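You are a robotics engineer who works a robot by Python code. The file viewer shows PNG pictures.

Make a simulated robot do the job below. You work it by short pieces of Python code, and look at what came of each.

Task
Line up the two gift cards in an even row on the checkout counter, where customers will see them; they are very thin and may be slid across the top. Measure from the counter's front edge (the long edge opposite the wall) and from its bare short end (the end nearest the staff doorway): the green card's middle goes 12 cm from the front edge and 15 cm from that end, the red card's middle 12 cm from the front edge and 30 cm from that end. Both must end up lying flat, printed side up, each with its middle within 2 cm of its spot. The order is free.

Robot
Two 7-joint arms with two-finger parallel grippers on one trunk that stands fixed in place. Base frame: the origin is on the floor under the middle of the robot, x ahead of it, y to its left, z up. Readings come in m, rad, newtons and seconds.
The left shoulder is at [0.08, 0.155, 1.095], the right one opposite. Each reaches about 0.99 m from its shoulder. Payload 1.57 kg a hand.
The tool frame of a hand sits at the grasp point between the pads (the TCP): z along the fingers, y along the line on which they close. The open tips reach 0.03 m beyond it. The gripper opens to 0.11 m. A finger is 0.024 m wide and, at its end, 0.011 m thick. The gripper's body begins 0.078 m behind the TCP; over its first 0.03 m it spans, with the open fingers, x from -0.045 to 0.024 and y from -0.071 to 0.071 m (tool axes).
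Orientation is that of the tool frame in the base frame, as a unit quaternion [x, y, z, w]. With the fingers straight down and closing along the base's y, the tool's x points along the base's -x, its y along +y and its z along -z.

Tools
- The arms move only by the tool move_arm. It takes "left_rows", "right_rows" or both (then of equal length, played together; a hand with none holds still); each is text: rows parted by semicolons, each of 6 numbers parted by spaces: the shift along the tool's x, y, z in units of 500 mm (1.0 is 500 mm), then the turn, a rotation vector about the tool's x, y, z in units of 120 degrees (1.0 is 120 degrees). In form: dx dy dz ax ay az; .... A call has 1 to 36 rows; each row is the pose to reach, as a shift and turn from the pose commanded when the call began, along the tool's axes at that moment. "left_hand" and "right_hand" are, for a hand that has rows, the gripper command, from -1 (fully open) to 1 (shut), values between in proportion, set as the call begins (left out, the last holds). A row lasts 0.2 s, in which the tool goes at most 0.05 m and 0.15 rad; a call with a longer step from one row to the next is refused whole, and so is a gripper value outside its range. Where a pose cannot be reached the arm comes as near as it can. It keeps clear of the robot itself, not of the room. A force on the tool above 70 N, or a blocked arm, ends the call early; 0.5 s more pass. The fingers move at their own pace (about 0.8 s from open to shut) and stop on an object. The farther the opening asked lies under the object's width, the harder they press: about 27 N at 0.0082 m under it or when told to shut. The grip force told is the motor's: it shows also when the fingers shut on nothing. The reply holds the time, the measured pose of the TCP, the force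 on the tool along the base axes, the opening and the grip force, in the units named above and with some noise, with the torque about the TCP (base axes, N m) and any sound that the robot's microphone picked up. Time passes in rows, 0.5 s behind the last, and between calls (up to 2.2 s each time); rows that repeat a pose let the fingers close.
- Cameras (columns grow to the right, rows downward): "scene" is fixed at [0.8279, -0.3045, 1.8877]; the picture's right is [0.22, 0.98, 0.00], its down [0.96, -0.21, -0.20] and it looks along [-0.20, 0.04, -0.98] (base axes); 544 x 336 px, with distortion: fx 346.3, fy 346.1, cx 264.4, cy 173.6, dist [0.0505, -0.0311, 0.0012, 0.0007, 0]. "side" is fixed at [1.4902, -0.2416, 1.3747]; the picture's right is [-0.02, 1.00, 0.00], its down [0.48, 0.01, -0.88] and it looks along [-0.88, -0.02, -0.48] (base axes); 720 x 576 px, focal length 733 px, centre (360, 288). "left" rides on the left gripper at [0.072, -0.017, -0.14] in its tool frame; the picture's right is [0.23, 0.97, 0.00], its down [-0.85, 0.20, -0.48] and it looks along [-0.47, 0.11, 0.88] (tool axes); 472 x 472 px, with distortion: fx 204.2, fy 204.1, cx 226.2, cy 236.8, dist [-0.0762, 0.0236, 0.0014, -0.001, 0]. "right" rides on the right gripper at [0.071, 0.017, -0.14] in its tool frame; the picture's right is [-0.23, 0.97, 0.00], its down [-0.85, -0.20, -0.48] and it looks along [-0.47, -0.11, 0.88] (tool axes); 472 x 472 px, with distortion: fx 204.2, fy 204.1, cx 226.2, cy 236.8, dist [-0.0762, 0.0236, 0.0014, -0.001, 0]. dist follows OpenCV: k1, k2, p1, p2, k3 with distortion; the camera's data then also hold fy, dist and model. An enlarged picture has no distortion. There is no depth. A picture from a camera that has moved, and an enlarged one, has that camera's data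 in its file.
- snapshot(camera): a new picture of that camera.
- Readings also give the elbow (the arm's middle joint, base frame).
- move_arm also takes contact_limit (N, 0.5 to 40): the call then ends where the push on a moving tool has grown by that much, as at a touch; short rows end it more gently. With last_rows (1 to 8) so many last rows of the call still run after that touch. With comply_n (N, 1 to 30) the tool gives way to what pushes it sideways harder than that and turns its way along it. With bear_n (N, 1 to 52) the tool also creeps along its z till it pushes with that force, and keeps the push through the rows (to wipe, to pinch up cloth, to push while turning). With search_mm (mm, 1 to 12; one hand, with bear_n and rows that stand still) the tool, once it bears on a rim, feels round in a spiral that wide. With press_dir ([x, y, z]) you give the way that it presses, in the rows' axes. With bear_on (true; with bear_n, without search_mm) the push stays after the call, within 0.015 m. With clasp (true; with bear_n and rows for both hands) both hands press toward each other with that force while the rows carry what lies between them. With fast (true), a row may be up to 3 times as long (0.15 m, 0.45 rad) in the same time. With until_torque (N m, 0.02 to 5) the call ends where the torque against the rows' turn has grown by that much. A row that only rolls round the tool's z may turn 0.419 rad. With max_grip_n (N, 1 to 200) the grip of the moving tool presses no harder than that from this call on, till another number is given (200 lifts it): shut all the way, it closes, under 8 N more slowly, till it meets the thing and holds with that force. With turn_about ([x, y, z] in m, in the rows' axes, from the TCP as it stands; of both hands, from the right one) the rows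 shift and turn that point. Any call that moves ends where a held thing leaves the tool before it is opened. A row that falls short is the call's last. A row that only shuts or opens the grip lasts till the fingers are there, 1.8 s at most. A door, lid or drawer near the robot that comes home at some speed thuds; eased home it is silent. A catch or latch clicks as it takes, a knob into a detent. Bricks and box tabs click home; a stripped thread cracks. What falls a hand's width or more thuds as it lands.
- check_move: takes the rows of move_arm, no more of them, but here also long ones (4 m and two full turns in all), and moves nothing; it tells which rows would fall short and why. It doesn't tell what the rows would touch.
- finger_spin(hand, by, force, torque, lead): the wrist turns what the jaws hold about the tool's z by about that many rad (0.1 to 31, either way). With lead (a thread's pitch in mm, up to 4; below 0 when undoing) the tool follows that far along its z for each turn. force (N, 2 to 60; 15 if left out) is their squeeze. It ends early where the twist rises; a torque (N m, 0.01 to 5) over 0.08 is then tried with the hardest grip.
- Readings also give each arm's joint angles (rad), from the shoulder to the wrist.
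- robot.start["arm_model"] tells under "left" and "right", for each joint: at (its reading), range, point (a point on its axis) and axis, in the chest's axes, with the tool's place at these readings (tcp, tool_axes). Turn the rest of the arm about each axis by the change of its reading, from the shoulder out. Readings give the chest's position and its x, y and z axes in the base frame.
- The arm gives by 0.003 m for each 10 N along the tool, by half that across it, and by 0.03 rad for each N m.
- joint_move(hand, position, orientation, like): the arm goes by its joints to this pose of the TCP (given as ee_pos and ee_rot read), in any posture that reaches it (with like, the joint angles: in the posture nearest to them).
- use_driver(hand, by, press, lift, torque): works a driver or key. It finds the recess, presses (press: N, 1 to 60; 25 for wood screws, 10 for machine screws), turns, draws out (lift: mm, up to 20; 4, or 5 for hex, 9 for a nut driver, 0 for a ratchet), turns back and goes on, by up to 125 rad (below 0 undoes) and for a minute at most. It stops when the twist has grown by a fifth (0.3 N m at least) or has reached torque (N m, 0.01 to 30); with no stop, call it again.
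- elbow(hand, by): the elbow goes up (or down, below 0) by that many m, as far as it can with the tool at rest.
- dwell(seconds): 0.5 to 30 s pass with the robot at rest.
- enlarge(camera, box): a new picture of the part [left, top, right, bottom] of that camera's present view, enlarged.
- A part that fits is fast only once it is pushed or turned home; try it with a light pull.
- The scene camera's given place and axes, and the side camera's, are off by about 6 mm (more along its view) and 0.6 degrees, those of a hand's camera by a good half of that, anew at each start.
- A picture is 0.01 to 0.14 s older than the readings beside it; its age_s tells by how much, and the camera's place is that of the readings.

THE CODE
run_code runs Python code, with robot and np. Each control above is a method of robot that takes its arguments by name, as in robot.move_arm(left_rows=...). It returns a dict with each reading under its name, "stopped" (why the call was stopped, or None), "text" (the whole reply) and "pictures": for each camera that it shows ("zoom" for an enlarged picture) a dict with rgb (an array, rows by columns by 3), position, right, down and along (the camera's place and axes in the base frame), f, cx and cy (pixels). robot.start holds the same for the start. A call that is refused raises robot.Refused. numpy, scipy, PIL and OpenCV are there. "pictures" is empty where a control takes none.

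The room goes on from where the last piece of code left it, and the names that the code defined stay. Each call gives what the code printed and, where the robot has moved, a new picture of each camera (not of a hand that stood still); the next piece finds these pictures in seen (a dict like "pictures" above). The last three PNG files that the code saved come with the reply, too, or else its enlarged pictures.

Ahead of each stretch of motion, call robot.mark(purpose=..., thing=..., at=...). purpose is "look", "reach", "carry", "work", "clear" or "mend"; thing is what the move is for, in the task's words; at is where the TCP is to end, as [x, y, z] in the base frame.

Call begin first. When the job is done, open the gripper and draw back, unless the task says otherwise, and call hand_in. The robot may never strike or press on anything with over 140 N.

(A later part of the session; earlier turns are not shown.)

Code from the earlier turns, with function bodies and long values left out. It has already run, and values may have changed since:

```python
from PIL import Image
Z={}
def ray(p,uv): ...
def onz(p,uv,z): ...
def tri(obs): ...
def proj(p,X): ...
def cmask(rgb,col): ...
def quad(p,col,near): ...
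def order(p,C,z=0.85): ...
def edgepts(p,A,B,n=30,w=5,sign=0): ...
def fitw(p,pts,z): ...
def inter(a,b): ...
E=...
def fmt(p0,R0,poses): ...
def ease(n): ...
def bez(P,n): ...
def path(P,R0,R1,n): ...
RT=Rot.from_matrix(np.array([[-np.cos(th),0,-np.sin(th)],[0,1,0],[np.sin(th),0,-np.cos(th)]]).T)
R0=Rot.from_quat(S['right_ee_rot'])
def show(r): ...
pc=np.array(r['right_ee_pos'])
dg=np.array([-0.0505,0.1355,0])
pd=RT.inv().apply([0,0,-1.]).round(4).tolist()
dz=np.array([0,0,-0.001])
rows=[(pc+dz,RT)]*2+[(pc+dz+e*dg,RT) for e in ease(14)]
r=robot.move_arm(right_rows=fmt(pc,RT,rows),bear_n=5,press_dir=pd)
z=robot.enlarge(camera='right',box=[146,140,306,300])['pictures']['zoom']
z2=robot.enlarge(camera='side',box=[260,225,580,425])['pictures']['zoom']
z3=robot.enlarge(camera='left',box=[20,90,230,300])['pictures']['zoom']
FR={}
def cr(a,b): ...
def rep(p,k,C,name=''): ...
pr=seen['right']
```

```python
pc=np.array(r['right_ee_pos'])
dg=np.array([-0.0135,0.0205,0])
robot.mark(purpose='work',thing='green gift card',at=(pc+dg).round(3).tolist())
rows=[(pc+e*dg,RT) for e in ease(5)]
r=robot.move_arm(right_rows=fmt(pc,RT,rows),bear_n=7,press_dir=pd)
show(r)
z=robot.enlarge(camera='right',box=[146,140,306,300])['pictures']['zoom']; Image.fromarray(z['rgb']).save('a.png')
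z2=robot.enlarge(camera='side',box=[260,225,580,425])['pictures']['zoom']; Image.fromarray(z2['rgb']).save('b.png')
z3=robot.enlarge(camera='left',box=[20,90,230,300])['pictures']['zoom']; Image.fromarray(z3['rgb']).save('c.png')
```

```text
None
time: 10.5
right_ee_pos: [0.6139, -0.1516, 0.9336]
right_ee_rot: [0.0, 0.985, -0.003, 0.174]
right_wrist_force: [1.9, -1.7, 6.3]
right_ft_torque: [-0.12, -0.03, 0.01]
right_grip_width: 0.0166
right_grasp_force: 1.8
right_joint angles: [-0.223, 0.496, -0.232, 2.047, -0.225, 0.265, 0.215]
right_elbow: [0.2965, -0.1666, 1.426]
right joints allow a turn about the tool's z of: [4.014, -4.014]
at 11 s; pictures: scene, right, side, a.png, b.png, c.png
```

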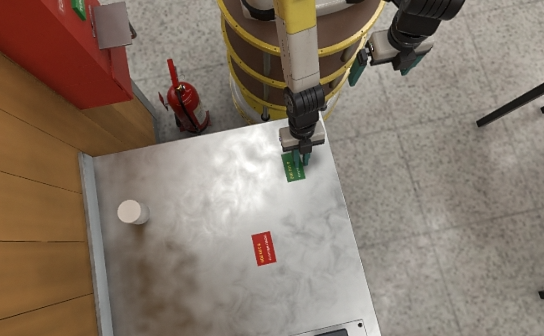

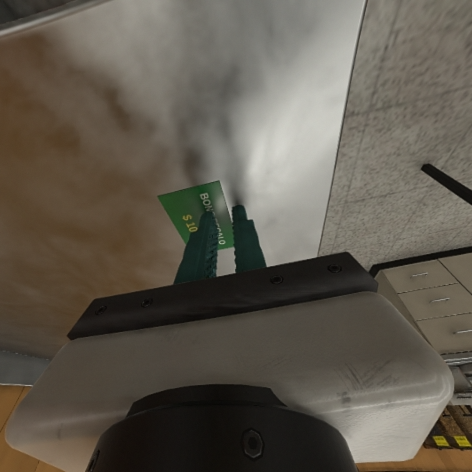

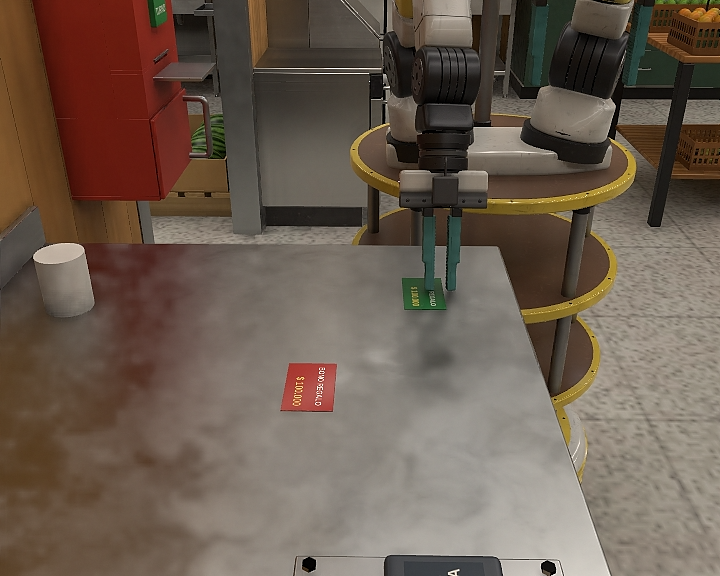

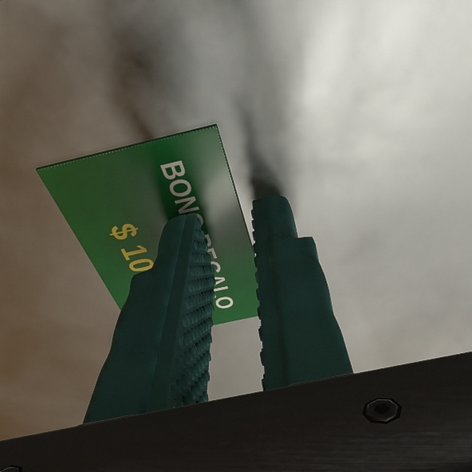

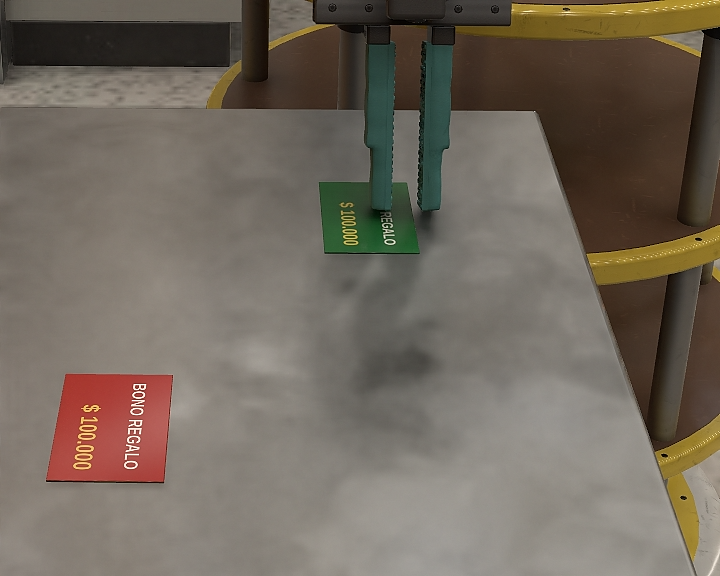

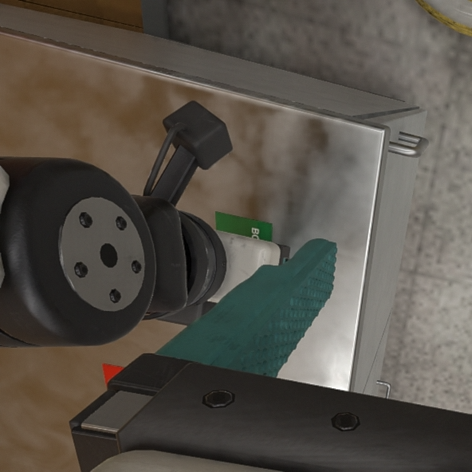

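```python
m=rep(z2,'sd',[(318.5,182),(406.5,182.5),(420,253.5),(324.5,252.5)],'g')
assert np.linalg.norm(m-[0.628,-0.171])<0.006
pc=np.array(r['right_ee_pos'])-[0,0,0.002]
pe=np.array([0.838,-0.307,0.942])
robot.mark(purpose='reach',thing='red gift card',at=[0.838,-0.307,0.933])
rows=path([pc,pc+[0,0,0.07],pe+[0,0,0.06],pe],RT,RT,13)
print(np.array([q[0] for q in rows]).round(3))
r=robot.move_arm(right_rows=fmt(pc,RT,[(pc+[0,0,0.006],RT)]+rows[1:]))
show(r)
z=robot.enlarge(camera='right',box=[146,140,306,300])['pictures']['zoom']; Image.fromarray(z['rgb']).save('a.png')
z2=robot.enlarge(camera='side',box=[260,225,580,425])['pictures']['zoom']; Image.fromarray(z2['rgb']).save('b.png')
rep(z2,'sd',quad(z2,'g',(370,220)),'g')
```

```text
g sd [ 0.6287 -0.1718] size 0.0872 0.0545 yaw 0.5 from end 0.1513 from front 0.1228
[[ 0.614 -0.152  0.937]
 [ 0.62  -0.156  0.95 ]
 [ 0.634 -0.165  0.963]
 [ 0.655 -0.18   0.974]
 [ 0.681 -0.198  0.981]
 [ 0.709 -0.218  0.985]
 [ 0.739 -0.238  0.986]
 [ 0.767 -0.258  0.984]
 [ 0.793 -0.276  0.978]
 [ 0.815 -0.291  0.97 ]
 [ 0.831 -0.302  0.959]
 [ 0.837 -0.307  0.947]
 [ 0.838 -0.307  0.942]]
None
time: 13.4
right_ee_pos: [0.8379, -0.3063, 0.9419]
right_ee_rot: [-0.001, 0.985, 0.0, 0.174]
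right_wrist_force: [-0.2, -0.1, 0.4]
right_ft_torque: [0.0, 0.02, -0.03]
right_grip_width: 0.016
right_grasp_force: 0.1
right_joint angles: [0.19, 0.97, -0.023, 0.965, -0.08, 0.831, -0.185]
right_elbow: [0.4157, -0.2519, 1.2713]
right joints allow a turn about the tool's z of: [3.665, -3.142]
g sd [ 0.6269 -0.1714] size 0.0884 0.0546 yaw 0.2 from end 0.1495 from front 0.1224
at 13 s; pictures: scene, right, side, a.png, b.png
```

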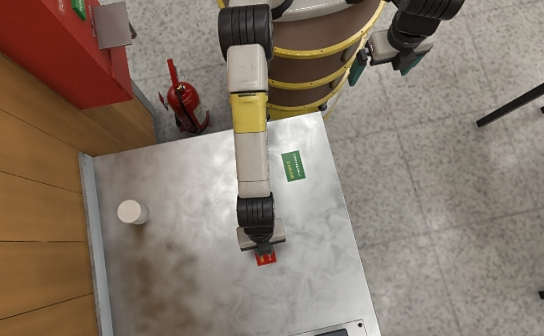

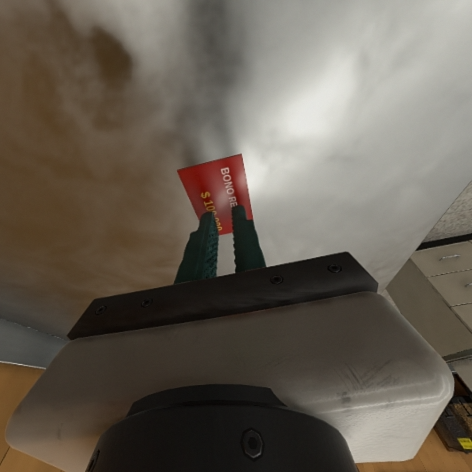

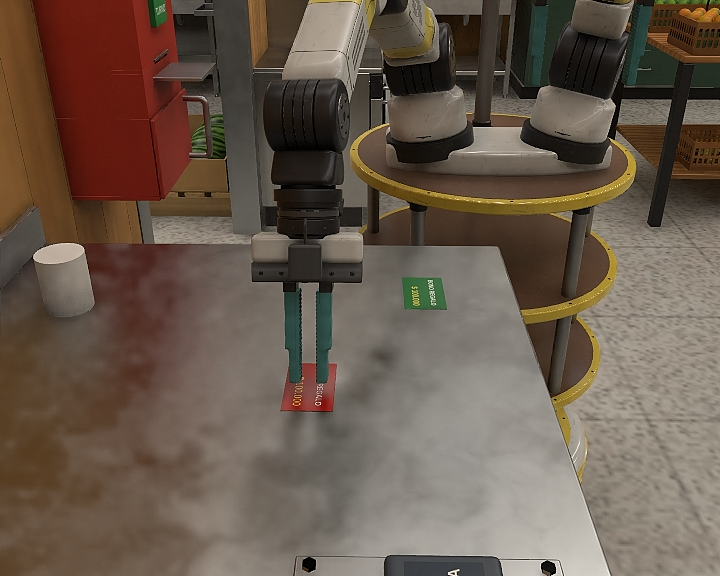

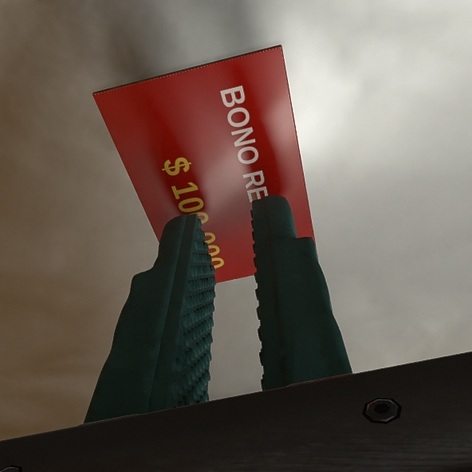

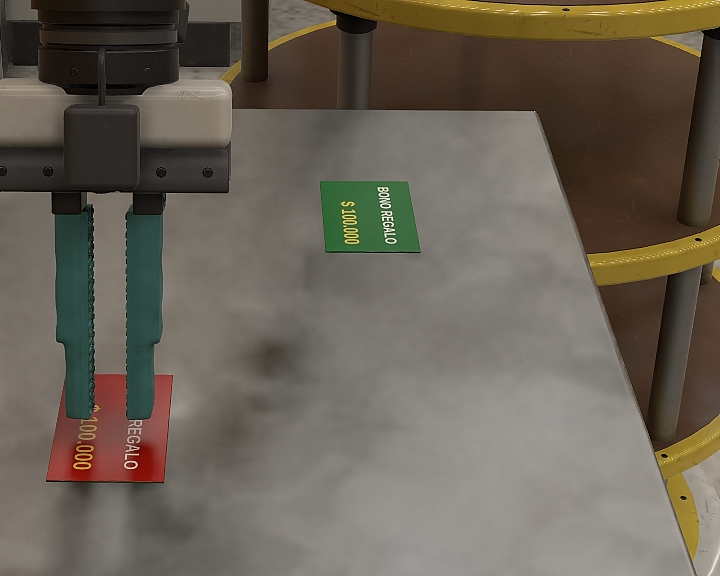

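```python
pc=pe.copy()
r=robot.move_arm(right_rows=fmt(pc,RT,[(pc+np.array([0,-0.002*min(1,i/2),-0.004*i]),RT) for i in range(1,6)]),contact_limit=3)
show(r)
assert r['stopped']
pc=np.array(r['right_ee_pos'])
dg=np.array([-0.061,0.136,0])
robot.mark(purpose='work',thing='red gift card',at=(pc+dg).round(3).tolist())
dz=np.array([0,0,-0.0015])
rows=[(pc+dz,RT)]*3+[(pc+dz+e*dg,RT) for e in ease(18)]
r=robot.move_arm(right_rows=fmt(pc,RT,rows),bear_n=8,press_dir=pd)
show(r)
z=robot.enlarge(camera='right',box=[146,140,306,300])['pictures']['zoom']; Image.fromarray(z['rgb']).save('a.png')
z2=robot.enlarge(camera='side',box=[260,225,580,425])['pictures']['zoom']; Image.fromarray(z2['rgb']).save('b.png')
```

```text
stopped in row 4 (right hand): the force on the tool changed by as much as was asked; the commanded pose now lies on the row's line, as far along as the tool got
time: 14.8
right_ee_pos: [0.8383, -0.309, 0.9332]
right_ee_rot: [0.0, 0.985, 0.001, 0.175]
right_wrist_force: [-0.4, 0.0, 0.7]
right_ft_torque: [0.04, 0.01, -0.02]
right_grip_width: 0.016
right_grasp_force: 0.1
right_joint angles: [0.195, 0.983, -0.023, 0.965, -0.08, 0.815, -0.19]
right_elbow: [0.4208, -0.2522, 1.2673]
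right joints allow a turn about the tool's z of: [3.665, -3.142]
stopped in row 4 (right hand): the force on the tool changed by as much as was asked; the commanded pose now lies on the row's line, as far along as the tool got
None
time: 19.4
right_ee_pos: [0.7782, -0.1734, 0.9335]
right_ee_rot: [-0.001, 0.984, -0.003, 0.176]
right_wrist_force: [1.7, -2.2, 8.3]
right_ft_torque: [-0.05, -0.02, -0.01]
right_grip_width: 0.0161
right_grasp_force: 0.2
right_joint angles: [-0.063, 0.801, -0.119, 1.412, -0.124, 0.574, 0.059]
right_elbow: [0.3873, -0.1798, 1.3381]
right joints allow a turn about the tool's z of: [2.793, -3.665]
at 19 s; pictures: scene, right, side, a.png, b.png
```

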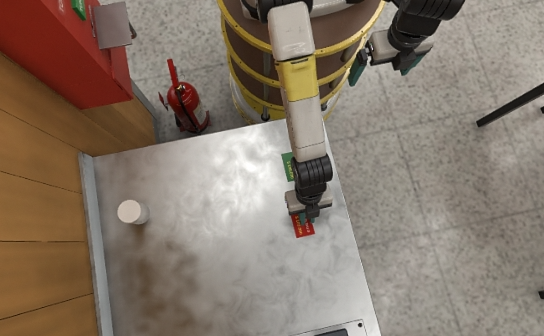

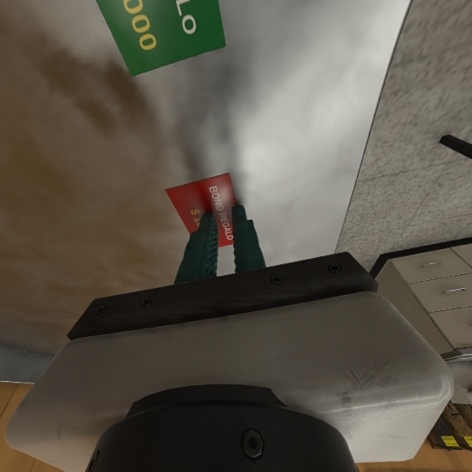

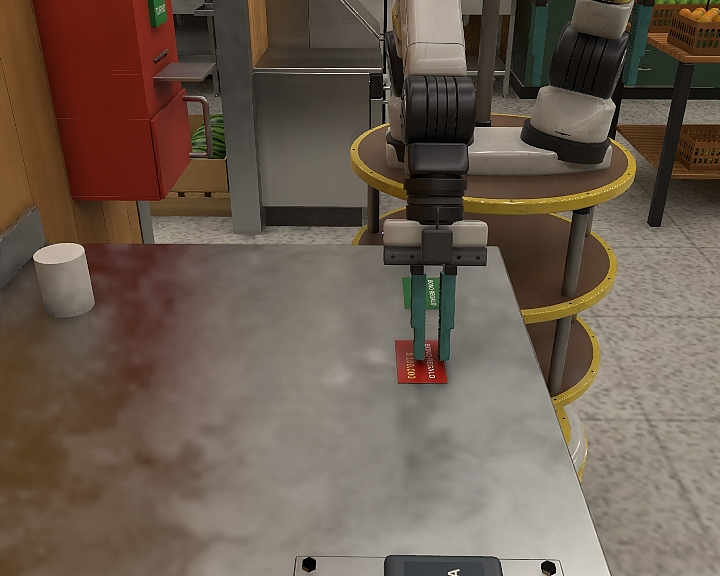

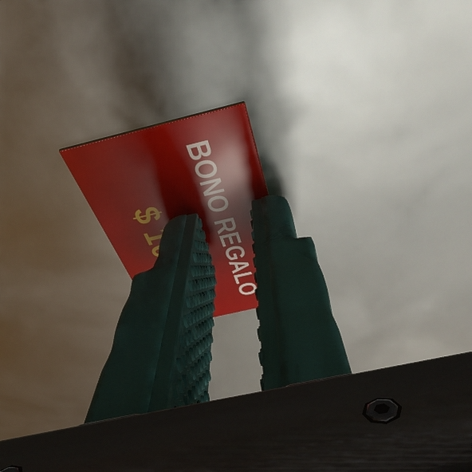

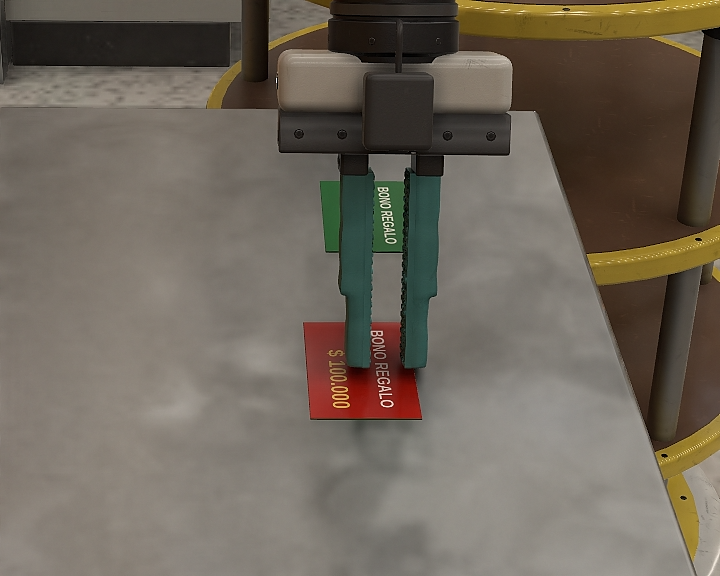

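```python
m=rep(z2,'sd',[(303,322),(407.5,322.5),(422.5,419),(310,418.5)],'r')
pr=seen['right']
print([onz(pr,q,0.9007).round(4) for q in [(132,75.5),(226.5,46)]],[onz(z,q,0.9007).round(4) for q in [(59,151),(244,103)]])
```

```text
r sd [ 0.7896 -0.1846] size 0.0871 0.0552 yaw 0.5 from end 0.3122 from front 0.1349
[array([ 0.6734, -0.1993,  0.9007]), array([ 0.6733, -0.1464,  0.9007])] [array([ 0.7482, -0.2137,  0.9007]), array([ 0.7471, -0.1607,  0.9007])]
at 19 s; pictures: none, as the robot has not moved
```

```python
pc=np.array(r['right_ee_pos'])
dg=np.array([-0.012,0.0135,0])
robot.mark(purpose='work',thing='red gift card',at=(pc+dg).round(3).tolist())
r=robot.move_arm(right_rows=fmt(pc,RT,[(pc+e*dg,RT) for e in ease(4)]),bear_n=8,press_dir=pd)
show(r)
z2=robot.enlarge(camera='side',box=[260,225,580,425])['pictures']['zoom']; Image.fromarray(z2['rgb']).save('b.png')
```

```text
None
time: 20.6
right_ee_pos: [0.7653, -0.1589, 0.9319]
right_ee_rot: [-0.001, 0.984, -0.002, 0.176]
right_wrist_force: [2.3, -1.8, 8.0]
right_ft_torque: [-0.08, -0.08, 0.02]
right_grip_width: 0.016
right_grasp_force: 0.1
right_joint angles: [-0.098, 0.777, -0.133, 1.471, -0.131, 0.543, 0.089]
right_elbow: [0.3808, -0.1715, 1.3468]
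right joints allow a turn about the tool's z of: [2.618, -3.665]
at 21 s; pictures: scene, right, side, b.png
```

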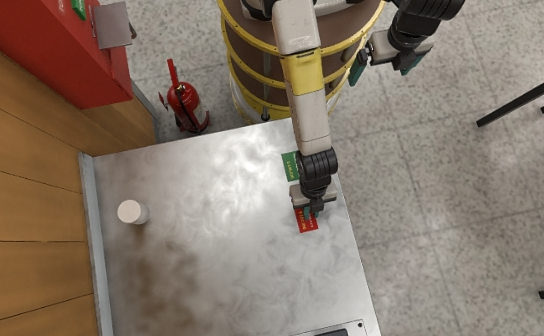

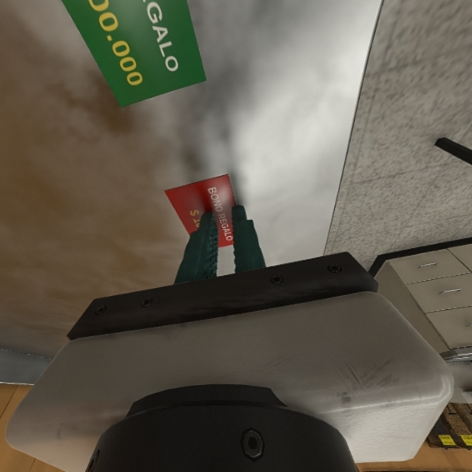

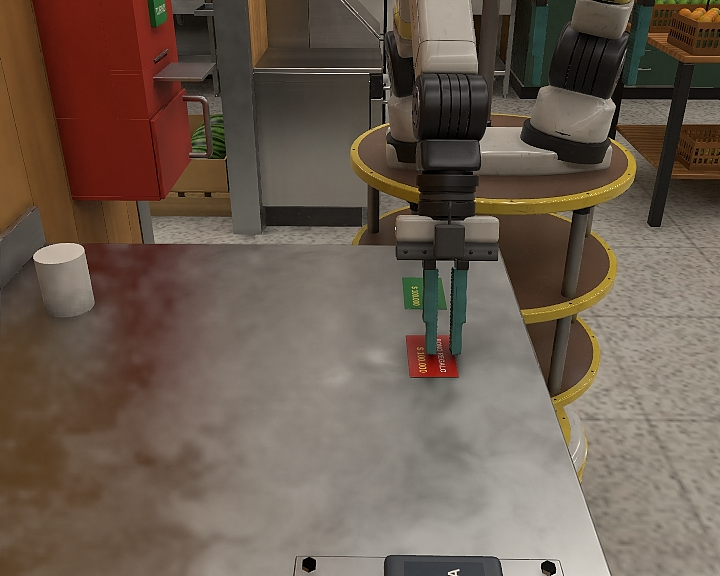

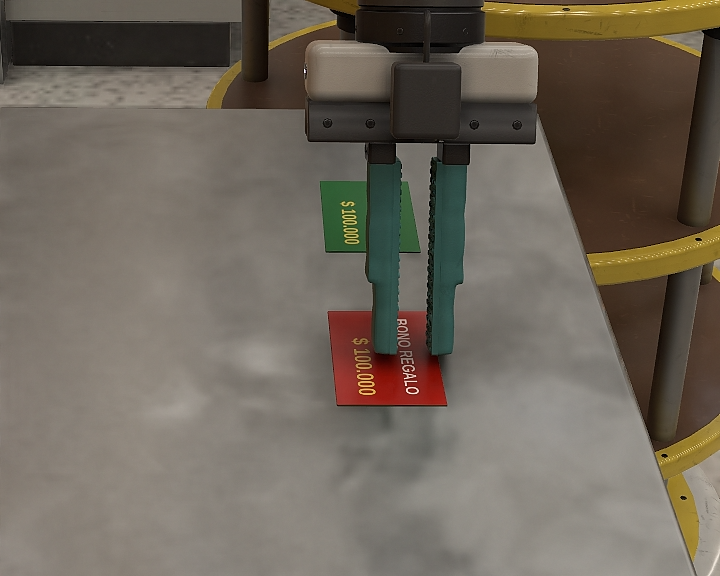

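```python
m=rep(z2,'sd',[(328,311),(431,311.5),(447.5,406),(336.5,405)],'r')
assert np.linalg.norm(m-[0.778,-0.1715])<0.006
pc=np.array(r['right_ee_pos'])-[0,0,0.002]
pe=np.array([0.56,-0.30,1.12])
robot.mark(purpose='clear',thing='red gift card',at=pe.tolist())
r=robot.move_arm(right_rows=fmt(pc,RT,[(pc+[0,0,0.008],RT),(pc+[0,0,0.025],RT)]))
pc=pc+[0,0,0.025]
r=robot.move_arm(right_rows=fmt(pc,RT,path([pc,pc+[-0.02,-0.01,0.10],pe],RT,R0,11)),right_hand=-1)
show(r)
z1=robot.enlarge(camera='scene',box=[220,100,400,280])['pictures']['zoom']; Image.fromarray(z1['rgb']).save('a.png')
z2=robot.enlarge(camera='side',box=[260,225,580,425])['pictures']['zoom']; Image.fromarray(z2['rgb']).save('b.png')
for p,k in [(z1,'sc'),(z2,'sd')]:
    for col,X in [('g',(0.628,-0.171,0.9)),('r',(0.778,-0.171,0.9))]:
        try: rep(p,k,quad(p,col,proj(p,X)),col)
        except Exception as e: print(k,col,'fit failed')
```

```text
r sd [ 0.7783 -0.1711] size 0.0871 0.0551 yaw 0.3 from end 0.3009 from front 0.1215
None
time: 24.1
right_ee_pos: [0.5583, -0.2995, 1.1193]
right_ee_rot: [-0.001, 1.0, -0.001, 0.001]
right_wrist_force: [-0.3, -0.1, 0.0]
right_ft_torque: [0.02, -0.02, 0.0]
right_grip_width: 0.11
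right_grasp_force: 0.0
right_joint angles: [0.077, 0.274, -0.159, 1.635, -0.122, 1.197, -0.188]
right_elbow: [0.2213, -0.2301, 1.4531]
right joints allow a turn about the tool's z of: [4.014, -2.967]
g sc [ 0.625  -0.1731] size 0.0838 0.0521 yaw 0.0 from end 0.1487 from front 0.1196
r sc [ 0.7731 -0.1734] size 0.0851 0.0529 yaw 0.5 from end 0.2968 from front 0.1192
g sd [ 0.6269 -0.1713] size 0.0884 0.0546 yaw 0.2 from end 0.1495 from front 0.1223
r sd [ 0.7766 -0.1712] size 0.0872 0.0546 yaw 0.8 from end 0.2992 from front 0.1215
at 24 s; pictures: scene, right, side, a.png, b.png
```

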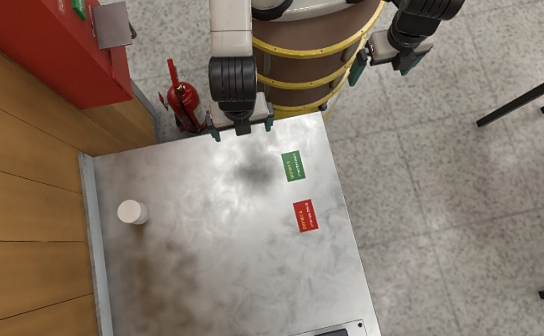

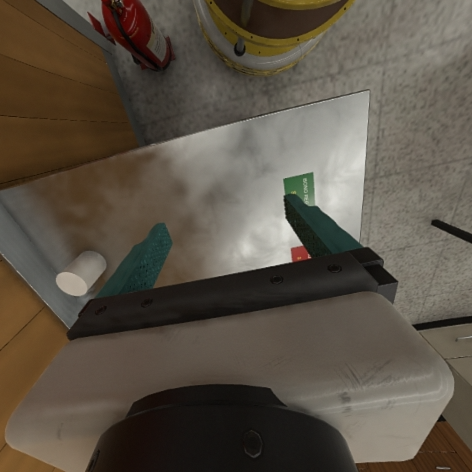

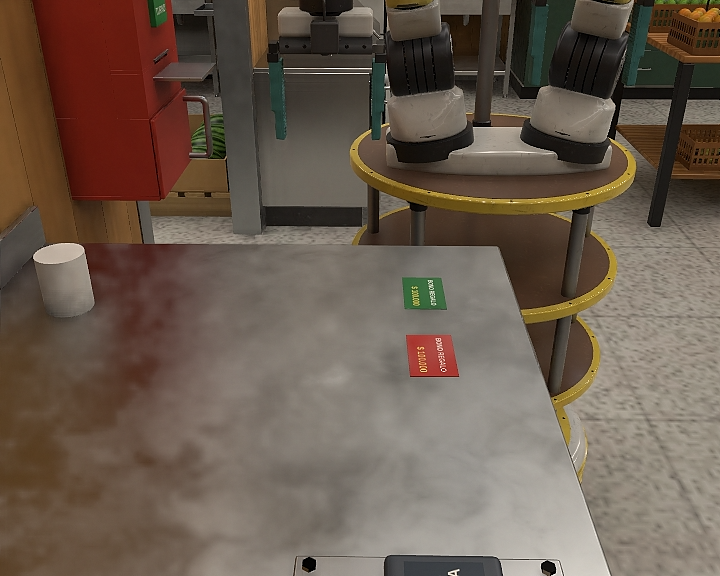

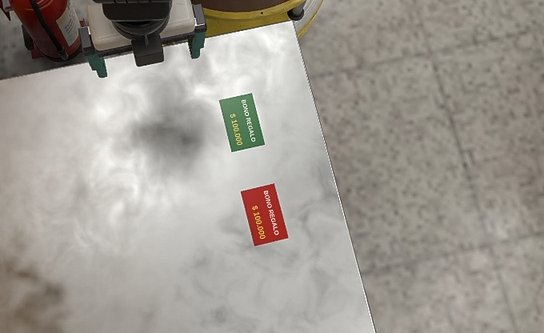

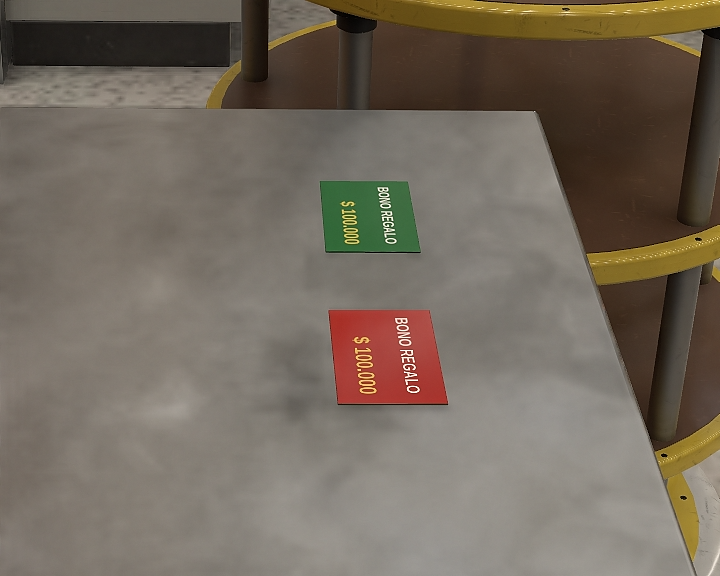

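Request:
hand_in()

```text
Handed in.
```

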